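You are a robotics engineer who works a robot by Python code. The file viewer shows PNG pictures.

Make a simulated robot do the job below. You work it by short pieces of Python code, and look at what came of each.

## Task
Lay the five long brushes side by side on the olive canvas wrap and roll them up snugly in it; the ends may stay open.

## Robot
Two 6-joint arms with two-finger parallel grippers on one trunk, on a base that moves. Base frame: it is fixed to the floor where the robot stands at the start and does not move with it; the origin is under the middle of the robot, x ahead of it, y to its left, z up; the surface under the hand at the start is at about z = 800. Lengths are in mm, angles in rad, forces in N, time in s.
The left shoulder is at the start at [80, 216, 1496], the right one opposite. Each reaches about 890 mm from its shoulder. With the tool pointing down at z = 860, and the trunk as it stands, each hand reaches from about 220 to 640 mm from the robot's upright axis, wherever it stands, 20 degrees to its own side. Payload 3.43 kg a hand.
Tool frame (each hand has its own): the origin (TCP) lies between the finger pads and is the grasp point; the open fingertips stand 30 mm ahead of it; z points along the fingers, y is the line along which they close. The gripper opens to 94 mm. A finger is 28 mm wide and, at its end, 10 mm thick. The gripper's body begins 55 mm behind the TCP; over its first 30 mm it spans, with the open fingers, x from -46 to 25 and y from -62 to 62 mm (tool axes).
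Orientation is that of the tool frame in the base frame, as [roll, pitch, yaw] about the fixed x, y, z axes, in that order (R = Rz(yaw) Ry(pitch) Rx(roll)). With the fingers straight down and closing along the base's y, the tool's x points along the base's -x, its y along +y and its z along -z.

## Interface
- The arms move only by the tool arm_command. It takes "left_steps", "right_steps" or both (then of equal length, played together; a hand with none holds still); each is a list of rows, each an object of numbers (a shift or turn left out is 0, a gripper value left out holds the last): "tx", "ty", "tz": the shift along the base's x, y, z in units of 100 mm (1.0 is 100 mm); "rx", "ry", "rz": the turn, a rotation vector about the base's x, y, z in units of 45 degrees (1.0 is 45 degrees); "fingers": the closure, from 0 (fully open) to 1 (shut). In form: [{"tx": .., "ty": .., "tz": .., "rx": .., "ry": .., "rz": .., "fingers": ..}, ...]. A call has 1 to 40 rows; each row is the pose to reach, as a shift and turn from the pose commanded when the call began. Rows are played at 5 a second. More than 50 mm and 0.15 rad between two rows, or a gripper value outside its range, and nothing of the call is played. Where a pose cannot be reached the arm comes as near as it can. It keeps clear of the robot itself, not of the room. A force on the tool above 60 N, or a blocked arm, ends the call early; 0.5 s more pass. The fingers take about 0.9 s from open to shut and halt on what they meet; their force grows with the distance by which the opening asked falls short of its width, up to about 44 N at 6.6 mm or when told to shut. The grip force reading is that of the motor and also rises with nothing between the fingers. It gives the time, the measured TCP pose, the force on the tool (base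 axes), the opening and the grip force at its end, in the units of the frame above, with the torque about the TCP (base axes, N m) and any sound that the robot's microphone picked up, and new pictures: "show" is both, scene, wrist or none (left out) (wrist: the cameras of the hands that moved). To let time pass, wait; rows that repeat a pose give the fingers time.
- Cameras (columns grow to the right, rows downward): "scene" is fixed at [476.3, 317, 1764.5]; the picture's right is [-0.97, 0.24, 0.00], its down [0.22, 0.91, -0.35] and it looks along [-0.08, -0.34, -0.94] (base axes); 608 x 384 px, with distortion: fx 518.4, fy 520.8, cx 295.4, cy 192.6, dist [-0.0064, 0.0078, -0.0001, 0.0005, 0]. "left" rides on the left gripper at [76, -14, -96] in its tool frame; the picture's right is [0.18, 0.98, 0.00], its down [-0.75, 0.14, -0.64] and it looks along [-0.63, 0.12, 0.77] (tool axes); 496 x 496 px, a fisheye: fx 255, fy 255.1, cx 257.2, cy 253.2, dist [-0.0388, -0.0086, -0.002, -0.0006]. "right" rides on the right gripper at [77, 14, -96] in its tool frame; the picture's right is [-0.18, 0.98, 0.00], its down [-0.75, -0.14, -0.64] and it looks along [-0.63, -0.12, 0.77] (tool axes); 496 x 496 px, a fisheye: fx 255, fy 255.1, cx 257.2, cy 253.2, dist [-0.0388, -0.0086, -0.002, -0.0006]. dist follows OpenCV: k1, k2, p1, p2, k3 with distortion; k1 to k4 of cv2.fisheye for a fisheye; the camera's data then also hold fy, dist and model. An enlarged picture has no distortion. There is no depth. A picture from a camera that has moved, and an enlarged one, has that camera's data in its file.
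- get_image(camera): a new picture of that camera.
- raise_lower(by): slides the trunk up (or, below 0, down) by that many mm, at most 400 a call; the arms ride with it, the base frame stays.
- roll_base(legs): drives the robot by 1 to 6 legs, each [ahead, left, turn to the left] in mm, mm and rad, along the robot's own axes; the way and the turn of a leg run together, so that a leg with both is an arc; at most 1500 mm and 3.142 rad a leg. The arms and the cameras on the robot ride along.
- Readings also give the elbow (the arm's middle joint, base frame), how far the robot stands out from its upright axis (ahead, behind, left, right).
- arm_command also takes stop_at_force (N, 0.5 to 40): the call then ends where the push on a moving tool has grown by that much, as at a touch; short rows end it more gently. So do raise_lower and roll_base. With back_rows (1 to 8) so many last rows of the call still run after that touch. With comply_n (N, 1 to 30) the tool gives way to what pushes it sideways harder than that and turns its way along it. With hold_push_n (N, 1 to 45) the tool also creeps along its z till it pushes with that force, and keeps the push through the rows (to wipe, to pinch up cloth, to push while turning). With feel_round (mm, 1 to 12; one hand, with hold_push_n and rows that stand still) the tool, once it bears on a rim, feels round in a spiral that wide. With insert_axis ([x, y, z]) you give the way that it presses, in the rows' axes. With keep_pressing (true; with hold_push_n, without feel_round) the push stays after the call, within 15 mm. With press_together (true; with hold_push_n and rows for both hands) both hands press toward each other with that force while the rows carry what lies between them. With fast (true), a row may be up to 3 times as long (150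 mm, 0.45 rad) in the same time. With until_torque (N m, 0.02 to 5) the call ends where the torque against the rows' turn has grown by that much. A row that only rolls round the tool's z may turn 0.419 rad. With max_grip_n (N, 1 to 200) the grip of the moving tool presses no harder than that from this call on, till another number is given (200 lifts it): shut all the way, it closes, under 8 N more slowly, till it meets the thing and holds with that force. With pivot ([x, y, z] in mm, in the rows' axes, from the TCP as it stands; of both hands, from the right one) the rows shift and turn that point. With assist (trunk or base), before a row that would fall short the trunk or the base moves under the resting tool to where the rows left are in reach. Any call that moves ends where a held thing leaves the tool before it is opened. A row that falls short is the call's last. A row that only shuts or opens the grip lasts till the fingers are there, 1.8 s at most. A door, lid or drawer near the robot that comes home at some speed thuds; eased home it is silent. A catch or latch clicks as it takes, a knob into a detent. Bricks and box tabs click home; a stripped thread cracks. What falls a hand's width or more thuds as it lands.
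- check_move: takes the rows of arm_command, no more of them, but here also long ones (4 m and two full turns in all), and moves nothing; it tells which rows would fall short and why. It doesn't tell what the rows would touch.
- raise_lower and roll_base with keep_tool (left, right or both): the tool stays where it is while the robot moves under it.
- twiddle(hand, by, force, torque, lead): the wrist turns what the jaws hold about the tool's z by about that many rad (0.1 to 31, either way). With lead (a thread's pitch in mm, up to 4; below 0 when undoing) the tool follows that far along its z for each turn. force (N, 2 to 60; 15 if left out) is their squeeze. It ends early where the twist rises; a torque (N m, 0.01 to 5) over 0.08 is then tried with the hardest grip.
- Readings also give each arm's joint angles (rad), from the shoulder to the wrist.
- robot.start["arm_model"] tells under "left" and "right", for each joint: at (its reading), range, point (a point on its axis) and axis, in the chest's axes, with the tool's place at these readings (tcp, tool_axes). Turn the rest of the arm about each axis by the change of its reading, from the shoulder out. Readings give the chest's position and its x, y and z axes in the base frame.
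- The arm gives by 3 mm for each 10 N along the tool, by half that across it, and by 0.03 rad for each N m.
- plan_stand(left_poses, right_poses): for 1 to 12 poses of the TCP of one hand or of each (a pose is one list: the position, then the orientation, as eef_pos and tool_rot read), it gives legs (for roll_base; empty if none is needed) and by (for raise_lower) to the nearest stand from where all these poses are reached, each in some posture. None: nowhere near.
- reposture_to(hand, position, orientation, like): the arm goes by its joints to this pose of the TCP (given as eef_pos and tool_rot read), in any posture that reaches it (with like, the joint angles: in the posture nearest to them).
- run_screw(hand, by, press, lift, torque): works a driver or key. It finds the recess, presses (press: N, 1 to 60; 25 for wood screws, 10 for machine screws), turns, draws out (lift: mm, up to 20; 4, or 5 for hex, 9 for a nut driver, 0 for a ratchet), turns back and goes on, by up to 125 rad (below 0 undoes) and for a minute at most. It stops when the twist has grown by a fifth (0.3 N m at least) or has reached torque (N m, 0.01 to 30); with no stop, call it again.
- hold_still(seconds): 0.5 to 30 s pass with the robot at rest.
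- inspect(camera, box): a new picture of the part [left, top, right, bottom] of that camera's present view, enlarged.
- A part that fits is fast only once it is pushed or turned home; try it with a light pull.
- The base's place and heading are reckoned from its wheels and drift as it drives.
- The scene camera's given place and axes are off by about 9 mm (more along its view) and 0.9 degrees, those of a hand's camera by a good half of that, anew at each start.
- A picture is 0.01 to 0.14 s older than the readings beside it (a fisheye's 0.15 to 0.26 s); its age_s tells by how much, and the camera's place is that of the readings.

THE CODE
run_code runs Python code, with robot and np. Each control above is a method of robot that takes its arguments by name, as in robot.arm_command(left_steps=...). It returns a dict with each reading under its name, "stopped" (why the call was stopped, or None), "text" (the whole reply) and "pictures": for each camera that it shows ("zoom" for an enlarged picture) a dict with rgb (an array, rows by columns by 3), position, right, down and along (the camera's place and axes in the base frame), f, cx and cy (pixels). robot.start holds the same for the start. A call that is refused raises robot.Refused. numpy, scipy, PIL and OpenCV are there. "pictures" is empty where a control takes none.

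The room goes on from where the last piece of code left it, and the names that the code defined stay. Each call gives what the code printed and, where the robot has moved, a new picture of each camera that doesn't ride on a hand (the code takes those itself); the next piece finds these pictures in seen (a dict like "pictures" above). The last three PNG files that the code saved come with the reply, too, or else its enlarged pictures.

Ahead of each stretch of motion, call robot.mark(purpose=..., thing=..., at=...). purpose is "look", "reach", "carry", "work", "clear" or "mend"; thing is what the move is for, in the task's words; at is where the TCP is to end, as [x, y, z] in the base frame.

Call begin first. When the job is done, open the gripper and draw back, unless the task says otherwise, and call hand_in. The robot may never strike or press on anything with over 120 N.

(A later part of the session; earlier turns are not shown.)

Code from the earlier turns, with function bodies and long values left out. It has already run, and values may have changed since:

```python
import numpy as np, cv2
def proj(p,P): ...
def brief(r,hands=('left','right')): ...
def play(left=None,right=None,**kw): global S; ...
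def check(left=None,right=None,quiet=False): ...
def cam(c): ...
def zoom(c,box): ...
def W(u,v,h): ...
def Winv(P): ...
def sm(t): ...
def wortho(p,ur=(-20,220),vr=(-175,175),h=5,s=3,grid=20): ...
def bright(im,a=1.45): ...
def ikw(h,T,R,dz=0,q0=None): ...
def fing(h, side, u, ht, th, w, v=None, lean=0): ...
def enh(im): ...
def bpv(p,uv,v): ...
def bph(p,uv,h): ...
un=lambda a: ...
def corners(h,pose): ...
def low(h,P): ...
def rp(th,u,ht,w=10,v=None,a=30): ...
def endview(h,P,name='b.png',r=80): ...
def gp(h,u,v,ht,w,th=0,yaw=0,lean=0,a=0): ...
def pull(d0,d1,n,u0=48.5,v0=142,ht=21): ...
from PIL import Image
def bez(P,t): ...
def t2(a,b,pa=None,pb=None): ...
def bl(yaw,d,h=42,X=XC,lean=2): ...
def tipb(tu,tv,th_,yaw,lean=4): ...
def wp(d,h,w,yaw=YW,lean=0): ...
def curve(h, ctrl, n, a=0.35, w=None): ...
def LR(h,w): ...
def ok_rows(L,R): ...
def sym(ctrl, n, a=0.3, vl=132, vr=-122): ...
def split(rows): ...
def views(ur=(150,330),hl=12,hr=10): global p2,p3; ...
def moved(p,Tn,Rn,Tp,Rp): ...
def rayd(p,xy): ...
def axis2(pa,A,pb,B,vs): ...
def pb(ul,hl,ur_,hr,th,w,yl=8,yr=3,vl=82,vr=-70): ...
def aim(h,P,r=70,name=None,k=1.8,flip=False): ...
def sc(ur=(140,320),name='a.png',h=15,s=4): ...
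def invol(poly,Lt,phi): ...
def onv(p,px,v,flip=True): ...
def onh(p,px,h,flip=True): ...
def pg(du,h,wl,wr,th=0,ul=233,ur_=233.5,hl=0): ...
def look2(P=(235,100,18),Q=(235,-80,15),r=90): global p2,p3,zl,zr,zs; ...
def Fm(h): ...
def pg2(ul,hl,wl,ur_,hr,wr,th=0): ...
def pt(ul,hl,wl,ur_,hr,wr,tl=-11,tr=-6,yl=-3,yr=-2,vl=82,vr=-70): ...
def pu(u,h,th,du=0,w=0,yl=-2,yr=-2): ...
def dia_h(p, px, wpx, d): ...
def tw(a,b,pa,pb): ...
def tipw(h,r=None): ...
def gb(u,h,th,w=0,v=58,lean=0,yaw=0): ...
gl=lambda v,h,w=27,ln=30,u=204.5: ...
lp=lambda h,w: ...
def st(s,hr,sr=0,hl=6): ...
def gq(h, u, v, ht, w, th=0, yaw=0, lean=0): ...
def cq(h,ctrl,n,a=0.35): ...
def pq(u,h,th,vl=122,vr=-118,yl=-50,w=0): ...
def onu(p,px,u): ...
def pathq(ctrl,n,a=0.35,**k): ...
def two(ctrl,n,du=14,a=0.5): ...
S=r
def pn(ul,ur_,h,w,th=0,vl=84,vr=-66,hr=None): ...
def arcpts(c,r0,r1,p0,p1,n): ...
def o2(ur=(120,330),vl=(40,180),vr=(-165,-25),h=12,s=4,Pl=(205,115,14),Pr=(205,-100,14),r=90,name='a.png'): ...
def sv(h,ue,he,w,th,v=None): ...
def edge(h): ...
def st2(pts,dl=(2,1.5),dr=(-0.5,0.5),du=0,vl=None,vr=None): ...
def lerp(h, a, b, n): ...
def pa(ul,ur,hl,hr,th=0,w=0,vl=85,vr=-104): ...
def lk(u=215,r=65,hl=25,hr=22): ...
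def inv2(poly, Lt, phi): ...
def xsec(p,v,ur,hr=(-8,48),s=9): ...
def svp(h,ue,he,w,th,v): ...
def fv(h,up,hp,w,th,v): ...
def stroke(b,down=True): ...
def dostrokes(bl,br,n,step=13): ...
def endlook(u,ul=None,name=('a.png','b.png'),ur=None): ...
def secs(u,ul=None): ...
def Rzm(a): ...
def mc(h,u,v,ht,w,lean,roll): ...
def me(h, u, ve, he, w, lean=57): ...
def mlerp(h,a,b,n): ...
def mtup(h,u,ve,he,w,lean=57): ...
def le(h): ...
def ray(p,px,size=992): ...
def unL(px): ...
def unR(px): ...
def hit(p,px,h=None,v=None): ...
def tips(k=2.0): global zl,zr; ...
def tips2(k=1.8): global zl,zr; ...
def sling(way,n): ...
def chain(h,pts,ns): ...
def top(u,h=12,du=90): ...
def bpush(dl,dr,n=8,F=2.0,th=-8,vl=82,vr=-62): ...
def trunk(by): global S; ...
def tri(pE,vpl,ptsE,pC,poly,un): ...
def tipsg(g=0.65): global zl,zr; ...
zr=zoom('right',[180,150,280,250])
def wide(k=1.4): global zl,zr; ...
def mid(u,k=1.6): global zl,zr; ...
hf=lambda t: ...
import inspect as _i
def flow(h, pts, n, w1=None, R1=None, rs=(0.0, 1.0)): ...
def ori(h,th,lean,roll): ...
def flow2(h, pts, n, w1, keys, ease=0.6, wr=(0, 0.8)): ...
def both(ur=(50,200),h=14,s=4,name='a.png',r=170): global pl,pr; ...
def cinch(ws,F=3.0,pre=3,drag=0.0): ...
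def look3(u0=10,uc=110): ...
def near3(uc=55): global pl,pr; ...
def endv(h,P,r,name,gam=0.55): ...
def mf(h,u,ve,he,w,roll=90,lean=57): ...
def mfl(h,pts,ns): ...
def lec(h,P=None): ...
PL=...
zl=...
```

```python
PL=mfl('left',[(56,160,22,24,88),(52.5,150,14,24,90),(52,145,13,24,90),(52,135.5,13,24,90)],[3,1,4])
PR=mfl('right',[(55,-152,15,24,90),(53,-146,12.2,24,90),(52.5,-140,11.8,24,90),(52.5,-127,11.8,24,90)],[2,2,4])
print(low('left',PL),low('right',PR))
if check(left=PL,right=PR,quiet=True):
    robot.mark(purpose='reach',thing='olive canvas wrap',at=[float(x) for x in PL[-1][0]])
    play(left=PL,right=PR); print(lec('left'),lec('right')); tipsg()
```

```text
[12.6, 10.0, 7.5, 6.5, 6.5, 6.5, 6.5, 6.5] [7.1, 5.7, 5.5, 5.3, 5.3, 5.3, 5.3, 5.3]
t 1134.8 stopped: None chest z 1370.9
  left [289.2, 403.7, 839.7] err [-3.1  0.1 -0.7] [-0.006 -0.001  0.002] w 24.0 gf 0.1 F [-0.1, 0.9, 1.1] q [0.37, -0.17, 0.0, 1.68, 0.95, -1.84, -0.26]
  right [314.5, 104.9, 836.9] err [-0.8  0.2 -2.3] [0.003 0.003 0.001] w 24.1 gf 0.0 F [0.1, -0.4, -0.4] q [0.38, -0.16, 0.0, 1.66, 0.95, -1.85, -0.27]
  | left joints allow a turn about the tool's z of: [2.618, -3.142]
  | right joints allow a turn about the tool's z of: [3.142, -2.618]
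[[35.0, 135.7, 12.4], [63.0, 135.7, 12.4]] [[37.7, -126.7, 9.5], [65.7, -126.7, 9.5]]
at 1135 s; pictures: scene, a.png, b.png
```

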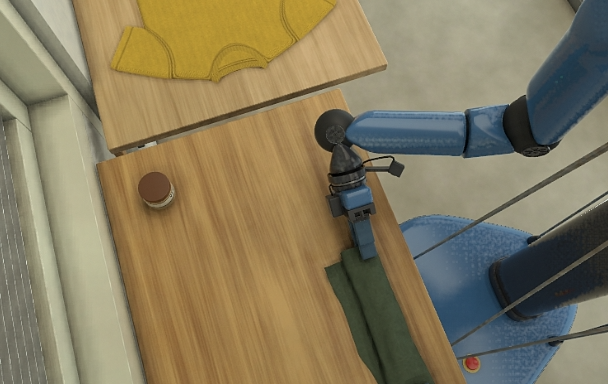

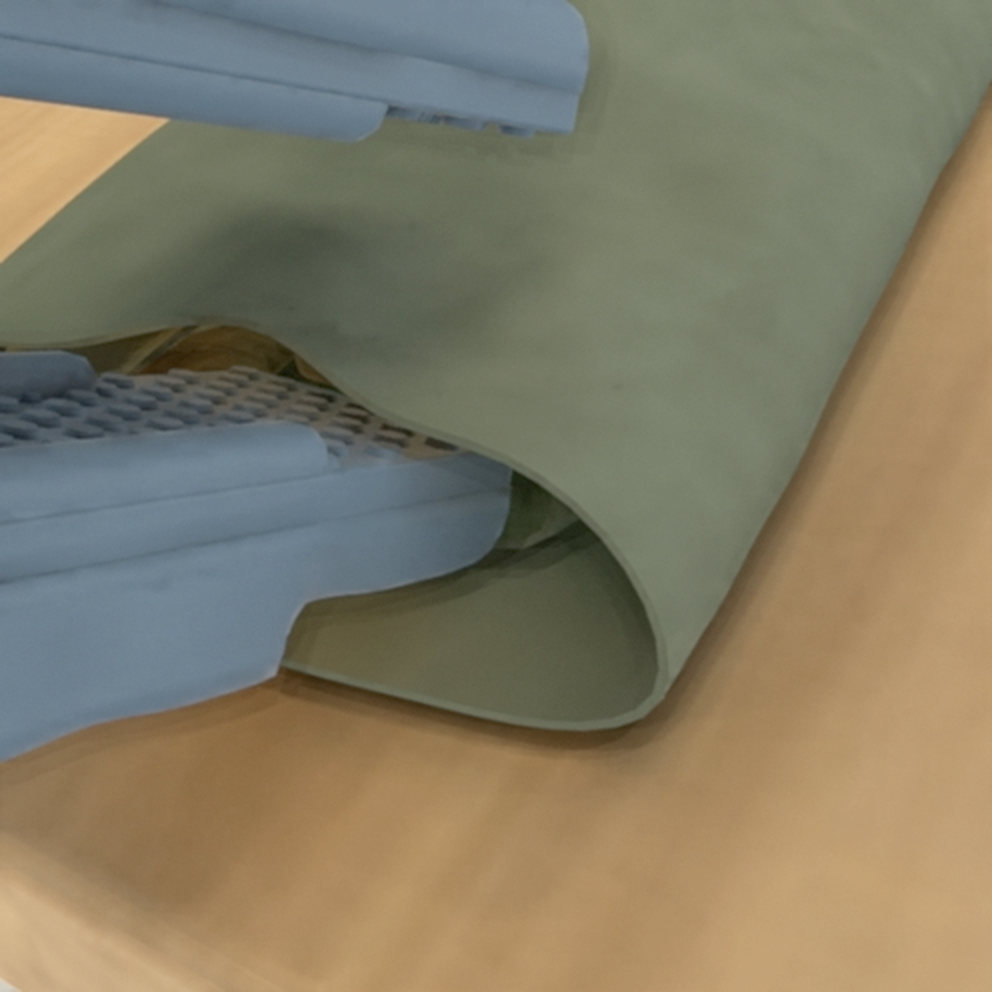

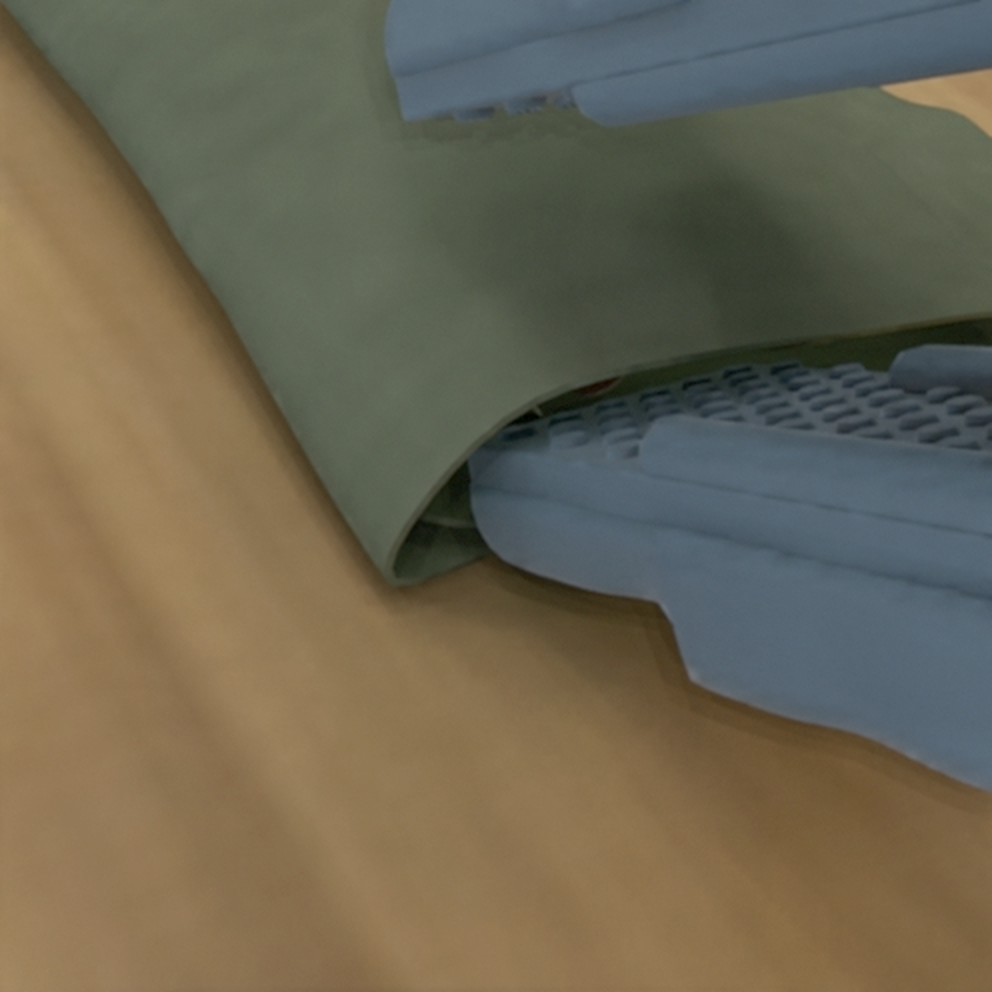

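```python
def tipz(g=0.5):
    global zl,zr
    zl=zoom('left',[258,195,348,285]); zr=zoom('right',[170,135,260,225])
    f=lambda z:(255*(z['rgb']/255.)**g).astype(np.uint8)
    Image.fromarray(np.rot90(f(zl),-1).copy()).resize((992,992),Image.LANCZOS).save('a.png')
    Image.fromarray(np.rot90(f(zr),1).copy()).resize((992,992),Image.LANCZOS).save('b.png')
def tipz(g=0.5,r=42):
    global zl,zr
    out=[]
    for h,rot,nm in (('left',-1,'a.png'),('right',1,'b.png')):
        c=np.mean(lec(h),axis=0); c[0]-=4
        z=aim(h,tuple(c),r=r); out.append(z)
        Image.fromarray(np.rot90((255*(z['rgb']/255.)**g).astype(np.uint8),rot).copy()).resize((992,992),Image.LANCZOS).save(nm)
    zl,zr=out
tipz()
```

```text
at 1135 s; pictures: a.png, b.png
```

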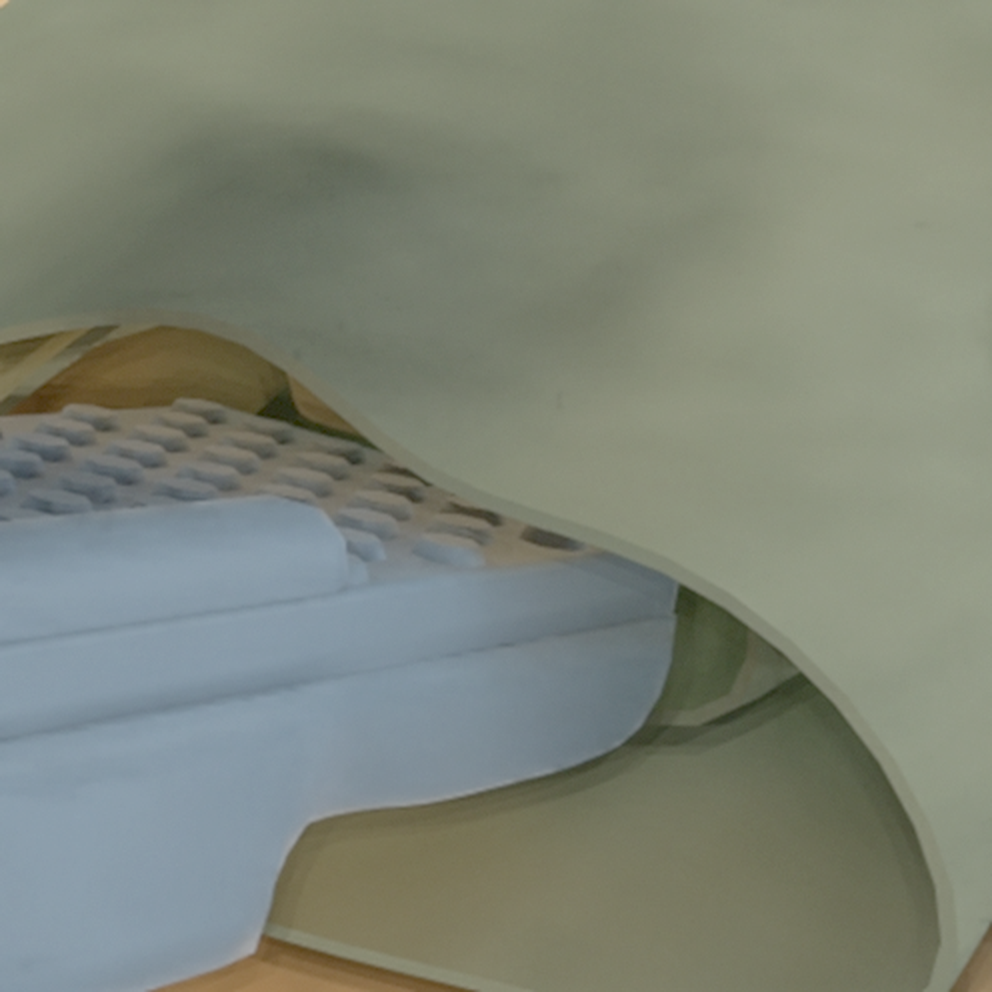

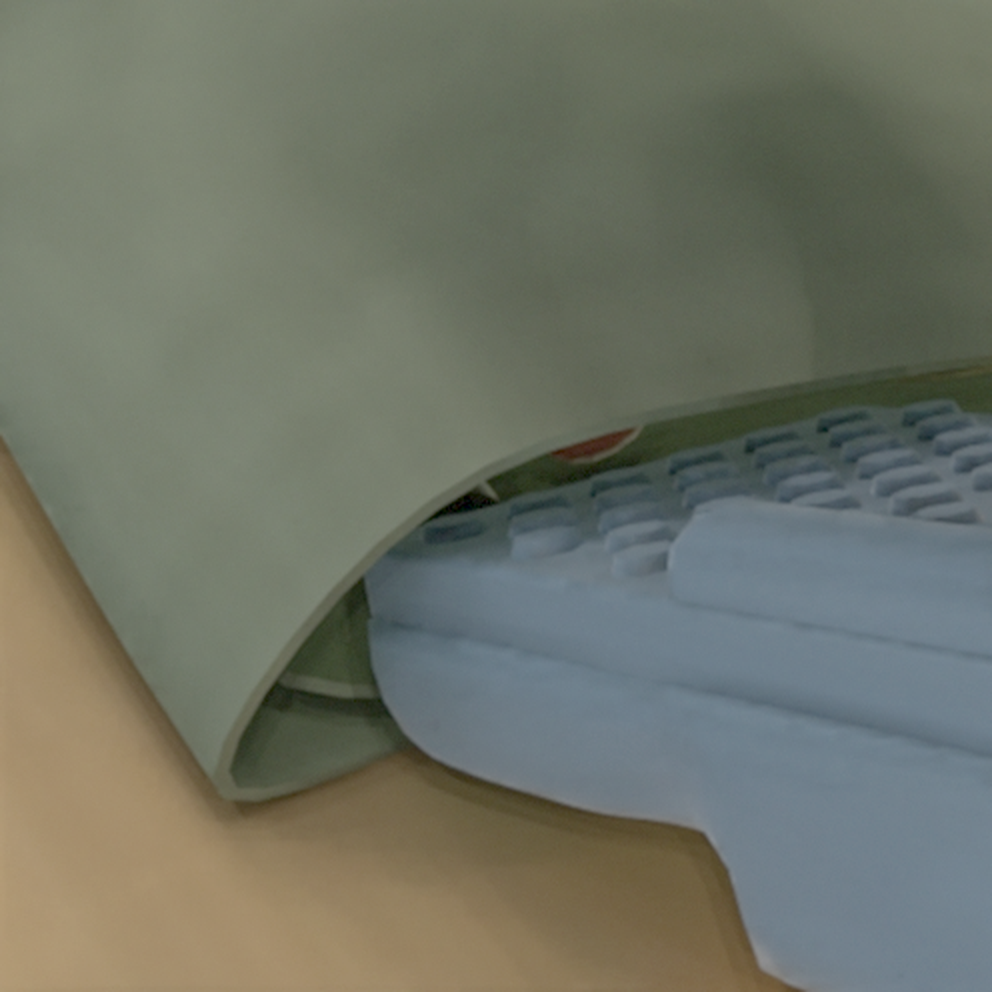

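```python
PL=mfl('left',[(52,135.5,13,24,90),(53.5,134,17.5,24,90),(53.5,130.5,19.5,24,90)],[2,2])
PR=mfl('right',[(52.5,-127,11.8,24,90),(54,-126,16,24,90),(54,-123.5,18,24,90)],[2,2])
if check(left=PL,right=PR,quiet=True):
    play(left=PL,right=PR); print(lec('left'),lec('right')); tipz(r=48)
```

```text
t 1135.9 stopped: None chest z 1370.9
  left [291.9, 398.8, 846.1] err [-2.3  0.1 -0.8] [-0.006 -0.001  0.002] w 24.0 gf 0.4 F [0.3, -0.9, -0.4] q [0.35, -0.17, 0.0, 1.7, 0.96, -1.84, -0.24]
  right [316.2, 107.4, 843.8] err [-0.3 -0.9 -1.6] [0.003 0.003 0.001] w 24.1 gf 0.4 F [-0.8, -0.2, 0.9] q [0.36, -0.16, 0.0, 1.68, 0.95, -1.85, -0.24]
  | left joints allow a turn about the tool's z of: [2.618, -3.142]
  | right joints allow a turn about the tool's z of: [3.142, -2.618]
[[37.3, 130.6, 18.8], [65.3, 130.6, 18.8]] [[39.5, -124.4, 16.4], [67.5, -124.3, 16.4]]
at 1136 s; pictures: scene, a.png, b.png
```

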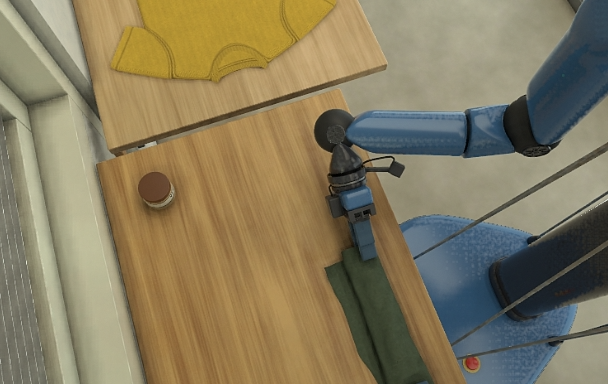

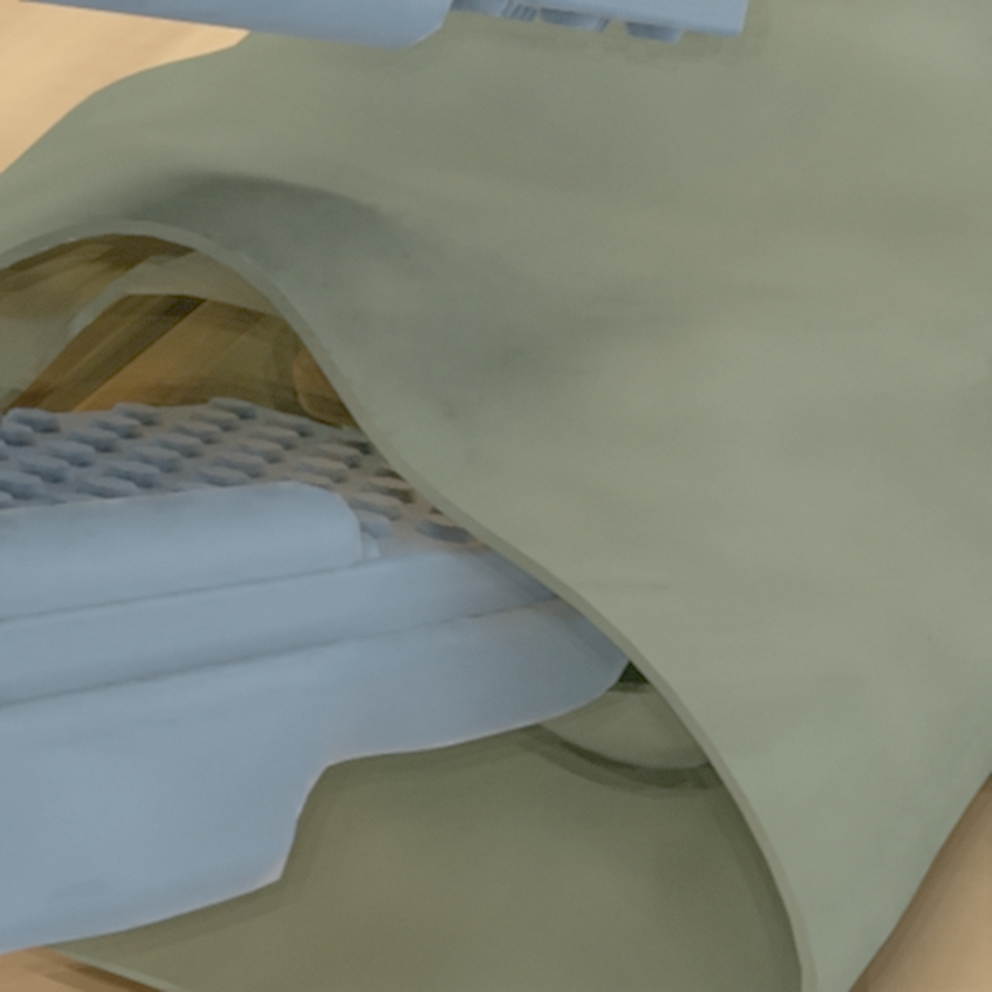

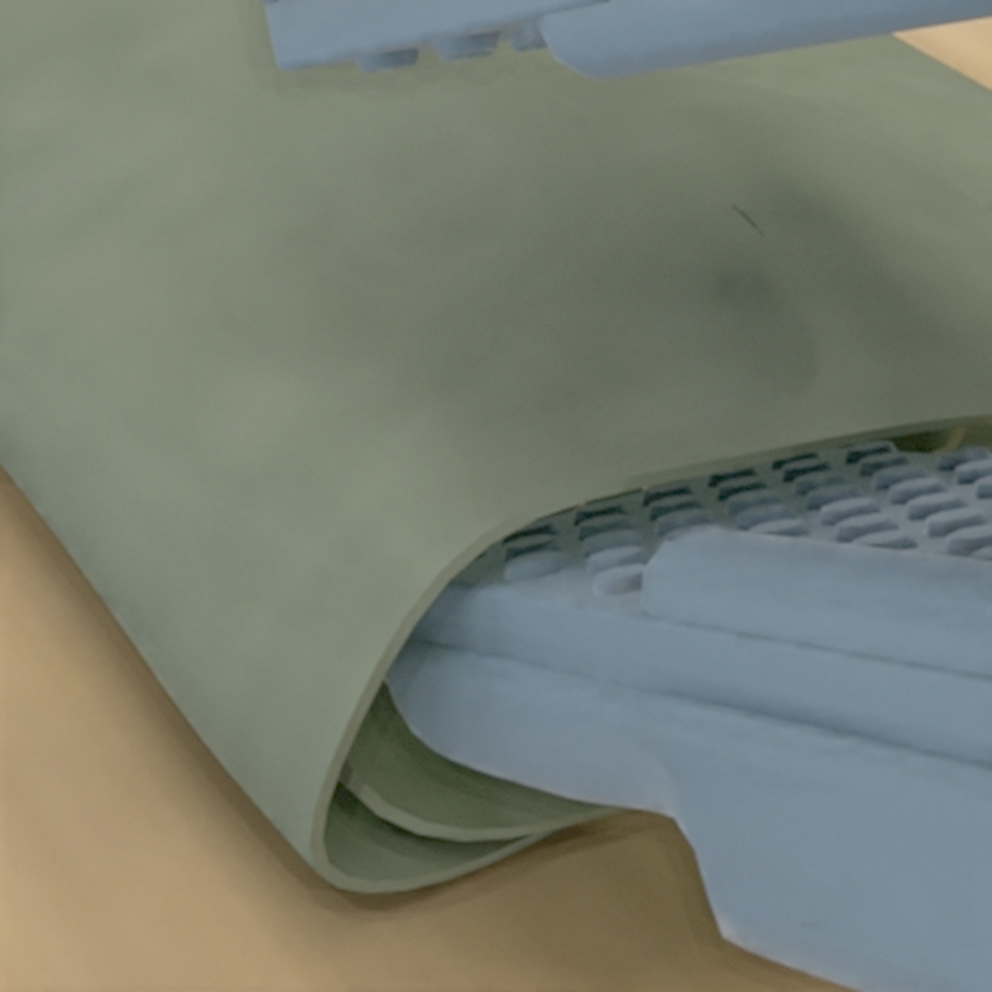

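```python
for nm,px in (('outer apex',(120,225)),('inner apex',(125,292)),('inner',(260,300)),('inner far',(10,400)),('inner nearwall edge',(620,685)),('bottom',(680,768))):
    print(nm,[hit(zl,unL(px),v=v).tolist() for v in (134,139,144)])
z=aim('left',(62,138,18),r=80); Image.fromarray(np.rot90((255*(z['rgb']/255.)**0.55).astype(np.uint8),-1).copy()).resize((992,992),Image.LANCZOS).save('a.png')
z=aim('left',(62,136,22),r=24); Image.fromarray(np.rot90((255*(z['rgb']/255.)**0.5).astype(np.uint8),-1).copy()).resize((992,992),Image.LANCZOS).save('b.png')
```

```text
outer apex [[65.1, 134.0, 34.1], [59.6, 139.0, 38.4], [54.1, 144.0, 42.7]]
inner apex [[66.2, 134.0, 29.3], [60.7, 139.0, 33.9], [55.1, 144.0, 38.4]]
inner [[55.9, 134.0, 31.2], [50.9, 139.0, 35.7], [46.0, 144.0, 40.1]]
inner far [[79.4, 134.0, 17.9], [73.0, 139.0, 23.2], [66.6, 144.0, 28.4]]
inner nearwall edge [[36.5, 134.0, 10.8], [32.8, 139.0, 16.5], [29.0, 144.0, 22.3]]
bottom [[33.5, 134.0, 6.0], [30.0, 139.0, 12.0], [26.4, 144.0, 18.0]]
at 1136 s; pictures: a.png, b.png
```

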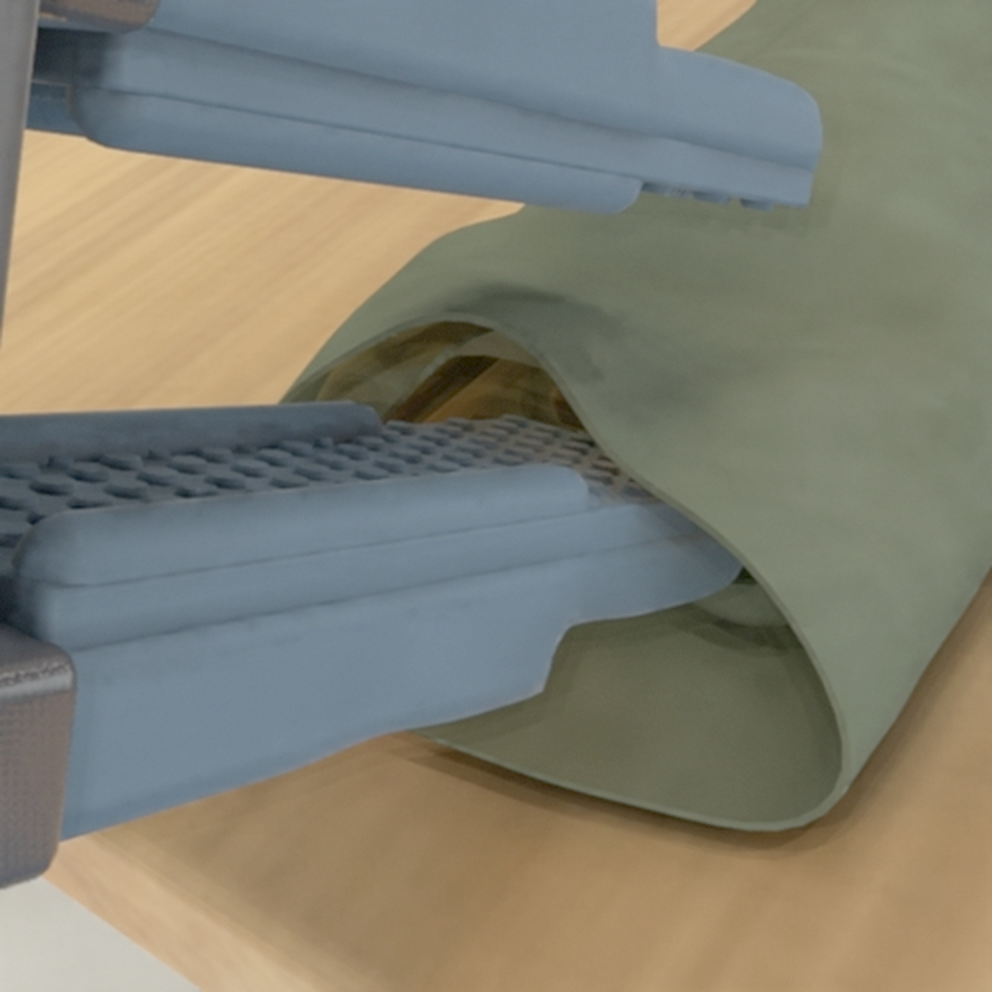

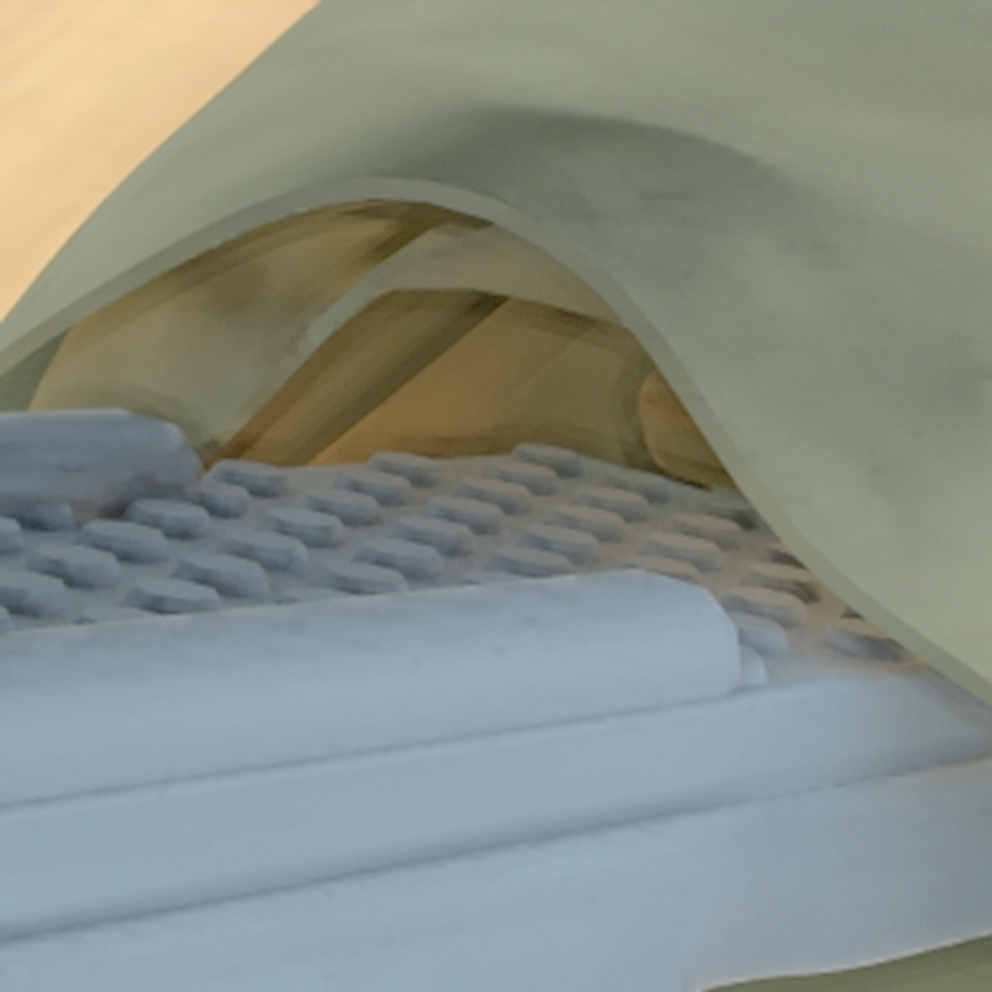

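```python
PL=mfl('left',[(53.5,130.5,19.5,24,90),(52.5,130.5,22.5,12,90),(52.5,130.5,23.5,0,90),(52.5,130.5,23.5,0,90)],[2,2,2])
PR=mfl('right',[(54,-123.5,18,24,90),(54,-123.5,22,12,90),(54,-123.5,23.5,0,90),(54,-123.5,23.5,0,90)],[2,2,2])
if check(left=PL,right=PR,quiet=True):
    robot.mark(purpose='reach',thing='olive canvas wrap',at=[float(x) for x in PL[-1][0]])
    play(left=PL,right=PR); print(lec('left'),lec('right')); tipz(r=62,g=0.55)
```

```text
t 1137.3 stopped: None chest z 1370.9
  left [291.0, 404.8, 840.5] err [-1.7 -0.4 -0.3] [-0.01  -0.003  0.002] w 2.2 gf 43.9 F [-1.0, 0.0, 1.0] q [0.37, -0.16, 0.0, 1.67, 0.96, -1.84, -0.26]
  right [316.5, 101.1, 840.2] err [-0.5 -0.7 -0.6] [ 0.004  0.004 -0.   ] w 7.0 gf 8.5 F [-0.8, -0.2, 0.7] q [0.39, -0.15, 0.0, 1.66, 0.95, -1.86, -0.26]
  | left joints allow a turn about the tool's z of: [2.618, -3.142]
  | right joints allow a turn about the tool's z of: [3.142, -2.618]
[[36.9, 130.7, 22.5], [64.9, 130.7, 22.5]] [[39.4, -126.0, 20.1], [67.4, -126.0, 20.0]]
at 1138 s; pictures: scene, a.png, b.png
```

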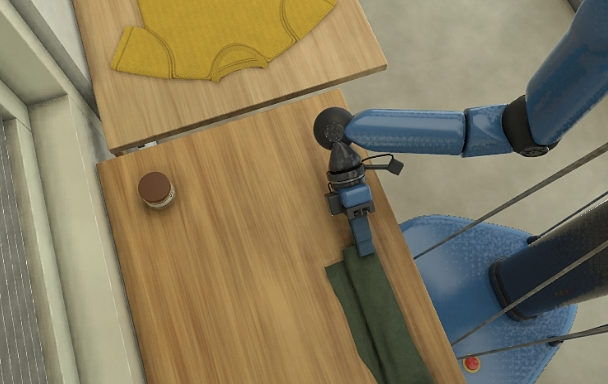

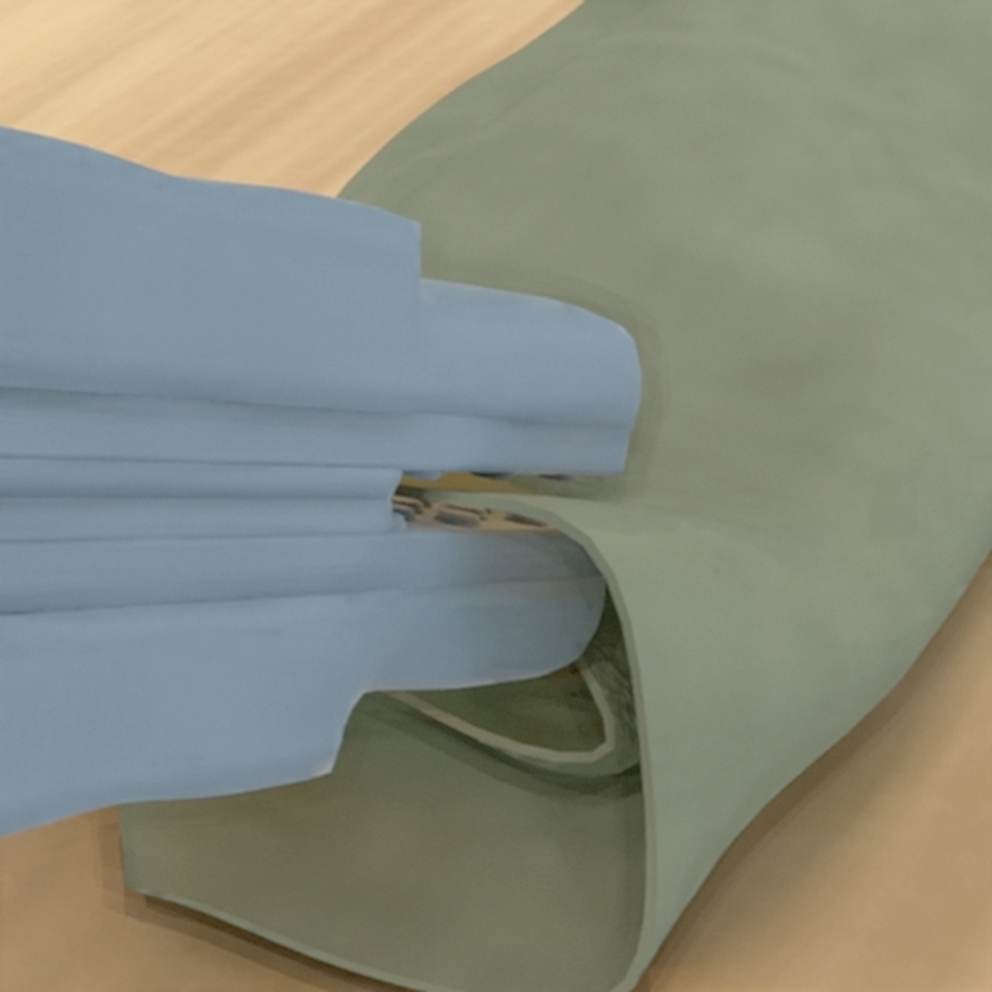

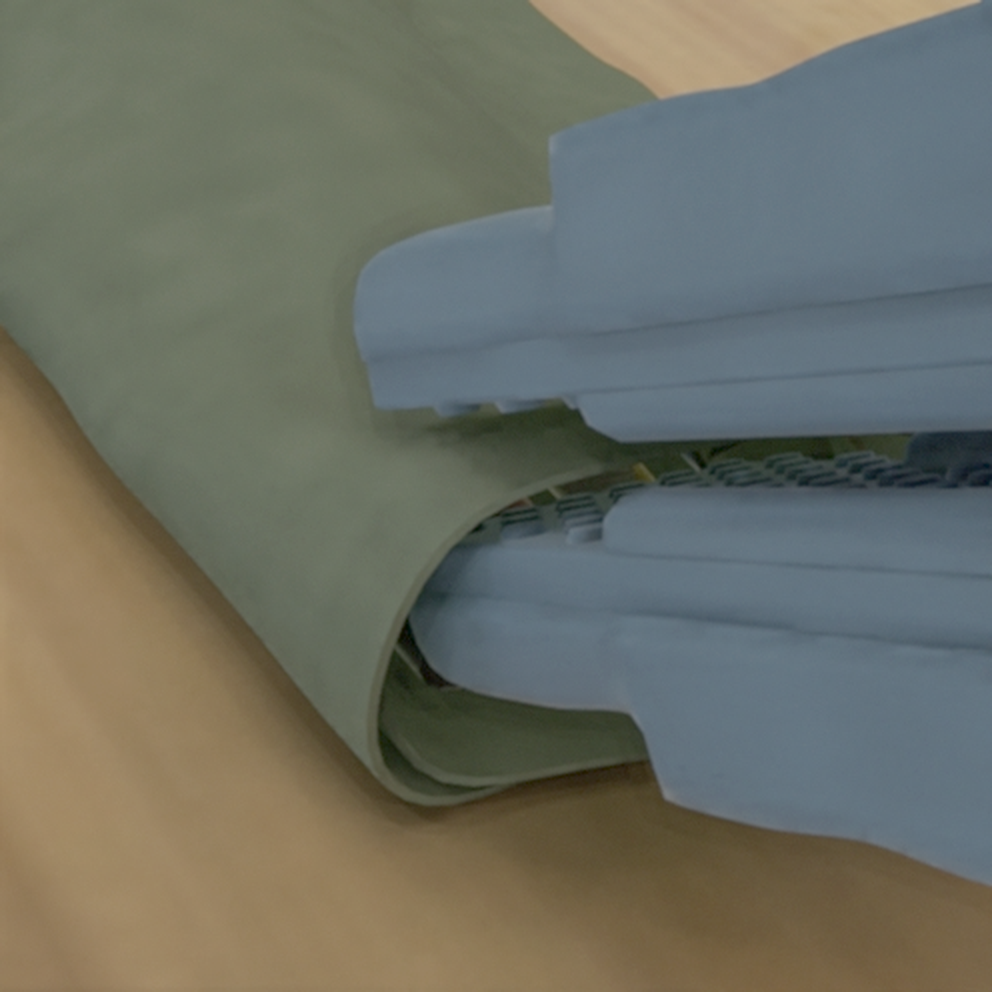

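```python
r=robot.hold_still(seconds=0.5); S=r; brief(r); tipz(r=45,g=0.5)
```

```text
t 1142.4 stopped: None chest z 1370.9
  left [291.0, 404.8, 840.5] err [-1.7 -0.4 -0.3] [-0.006 -0.003  0.003] w 2.2 gf 43.7 F [0.1, 0.3, 1.1] q [0.37, -0.16, 0.0, 1.67, 0.96, -1.84, -0.26]
  right [316.5, 101.2, 840.3] err [-0.5 -0.6 -0.5] [ 0.004  0.004 -0.   ] w 7.0 gf 7.7 F [0.1, 0.6, 0.5] q [0.39, -0.15, 0.0, 1.66, 0.95, -1.86, -0.26]
at 1143 s; pictures: scene, a.png, b.png
```

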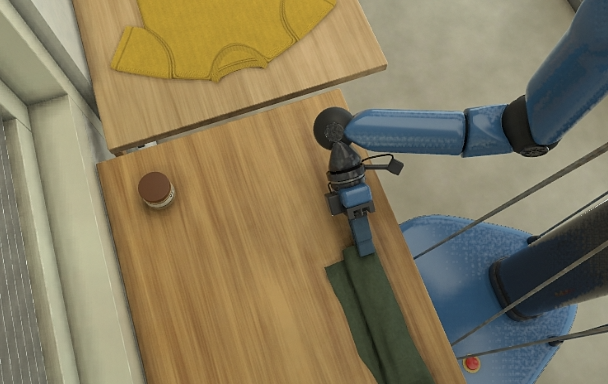

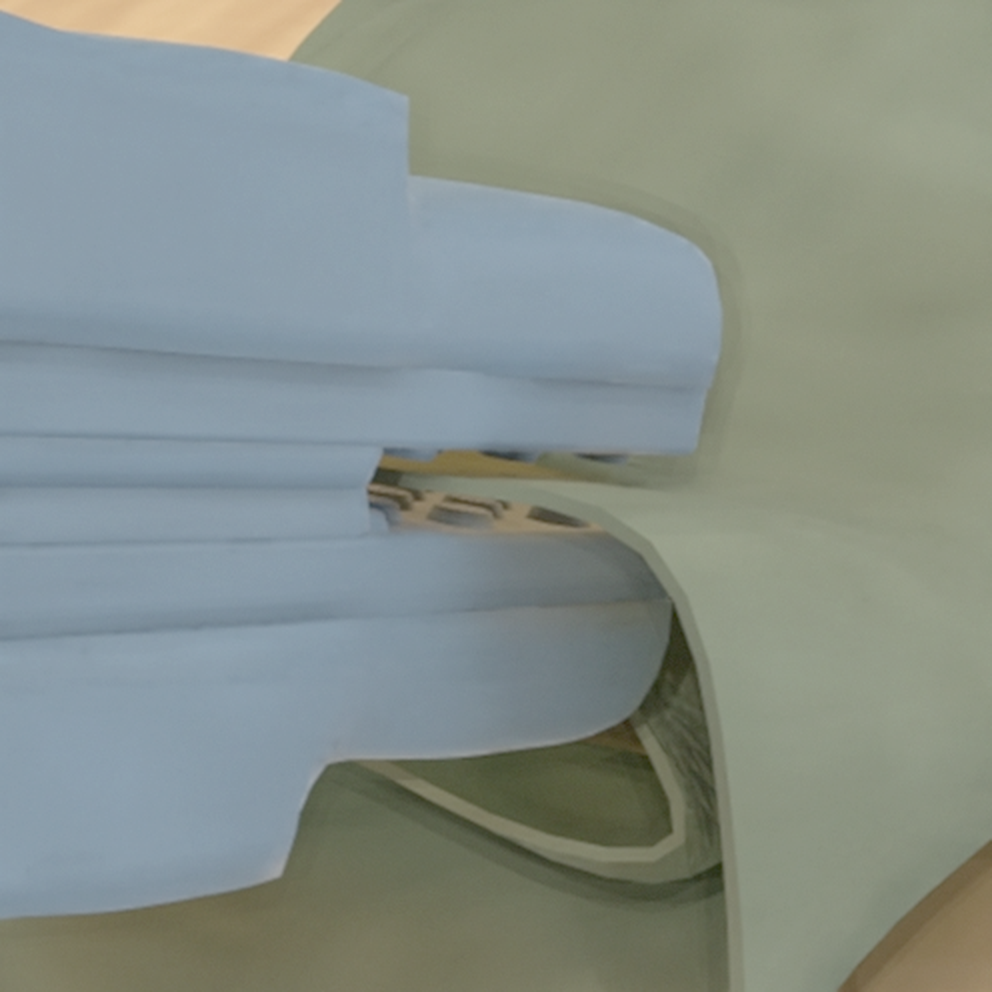

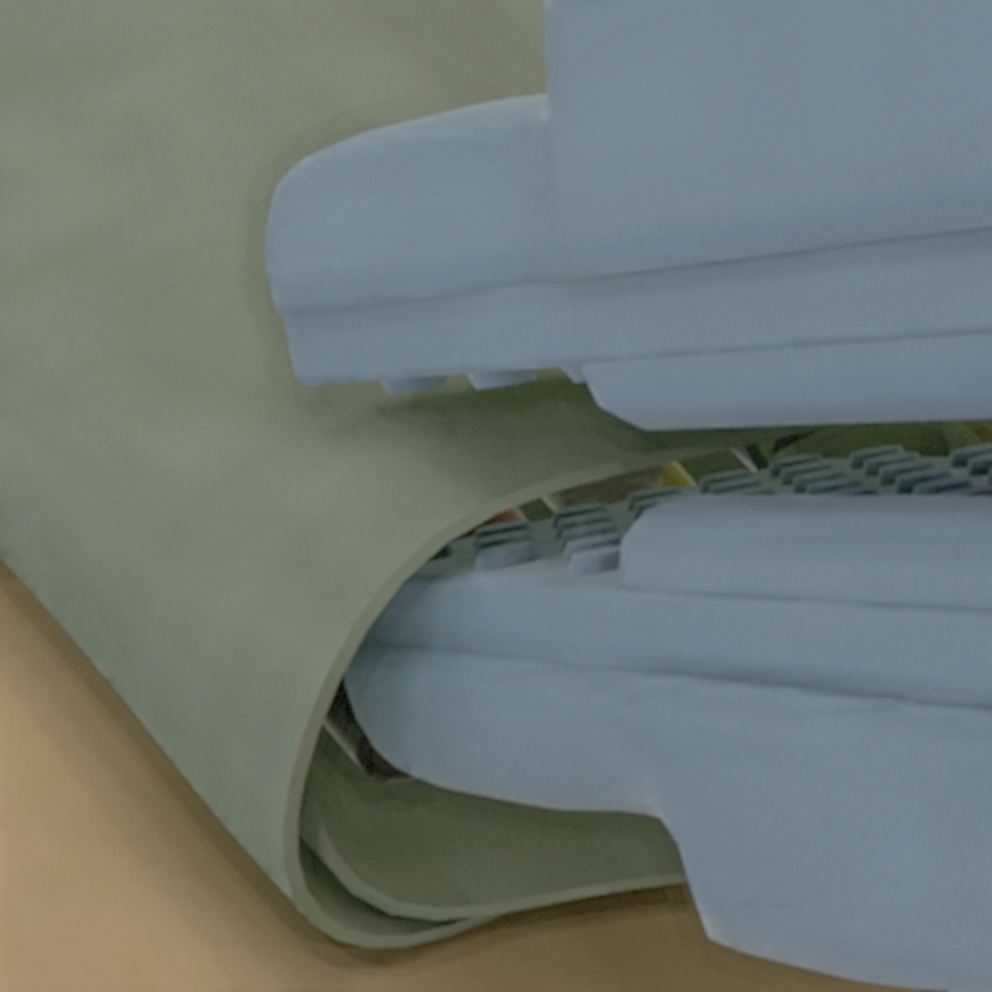

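```python
PL=mfl('left',[(52.5,130.5,23.5,0,90),(54,134,30,0,90),(57,135.5,38,0,90)],[3,3])
PR=mfl('right',[(54,-123.5,23.5,0,90),(55,-126,30,0,90),(57,-127,38,0,90)],[3,3])
if check(left=PL,right=PR,quiet=True):
    robot.mark(purpose='work',thing='olive canvas wrap',at=[float(x) for x in PL[-1][0]])
    play(left=PL,right=PR); print(lec('left'),lec('right'))
def ends(r=85,g=0.58,dh=-12):
    global zl,zr
    out=[]
    for h,rot,nm in (('left',-1,'a.png'),('right',1,'b.png')):
        c=np.mean(lec(h),axis=0); c[2]=max(12,c[2]+dh)
        z=aim(h,tuple(c),r=r); out.append(z)
        Image.fromarray(np.rot90((255*(z['rgb']/255.)**g).astype(np.uint8),rot).copy()).resize((992,992),Image.LANCZOS).save(nm)
    zl,zr=out
    u=float(np.mean(lec('right'),axis=0)[0])
    x=int(np.clip(proj(cam('scene'),W(u+10,-20,20))[0]-110,0,388)); z=zoom('scene',[x,230,x+220,384])
    Image.fromarray(bright(wortho(z,ur=(u-65,u+95),vr=(-160,110),h=14,s=4))).save('c.png')
ends()
```

```text
t 1148.5 stopped: None chest z 1370.9
  left [295.3, 408.4, 852.6] err [-1.5 -2.1 -2.7] [-0.006 -0.003  0.003] w 2.2 gf 44.3 F [0.3, -1.7, -0.5] q [0.38, -0.15, 0.0, 1.7, 0.96, -1.88, -0.23]
  right [318.5, 98.6, 852.4] err [-1.7  0.1 -2.9] [0.004 0.005 0.002] w 7.0 gf 8.2 F [-1.2, 2.8, -1.2] q [0.39, -0.14, 0.0, 1.7, 0.96, -1.89, -0.23]
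  | left joints allow a turn about the tool's z of: [2.793, -3.142]
  | right joints allow a turn about the tool's z of: [3.142, -2.618]
[[41.5, 134.0, 34.4], [69.5, 134.1, 34.5]] [[41.1, -128.6, 32.3], [69.1, -128.6, 32.2]]
at 1149 s; pictures: scene, a.png, b.png, c.png
```

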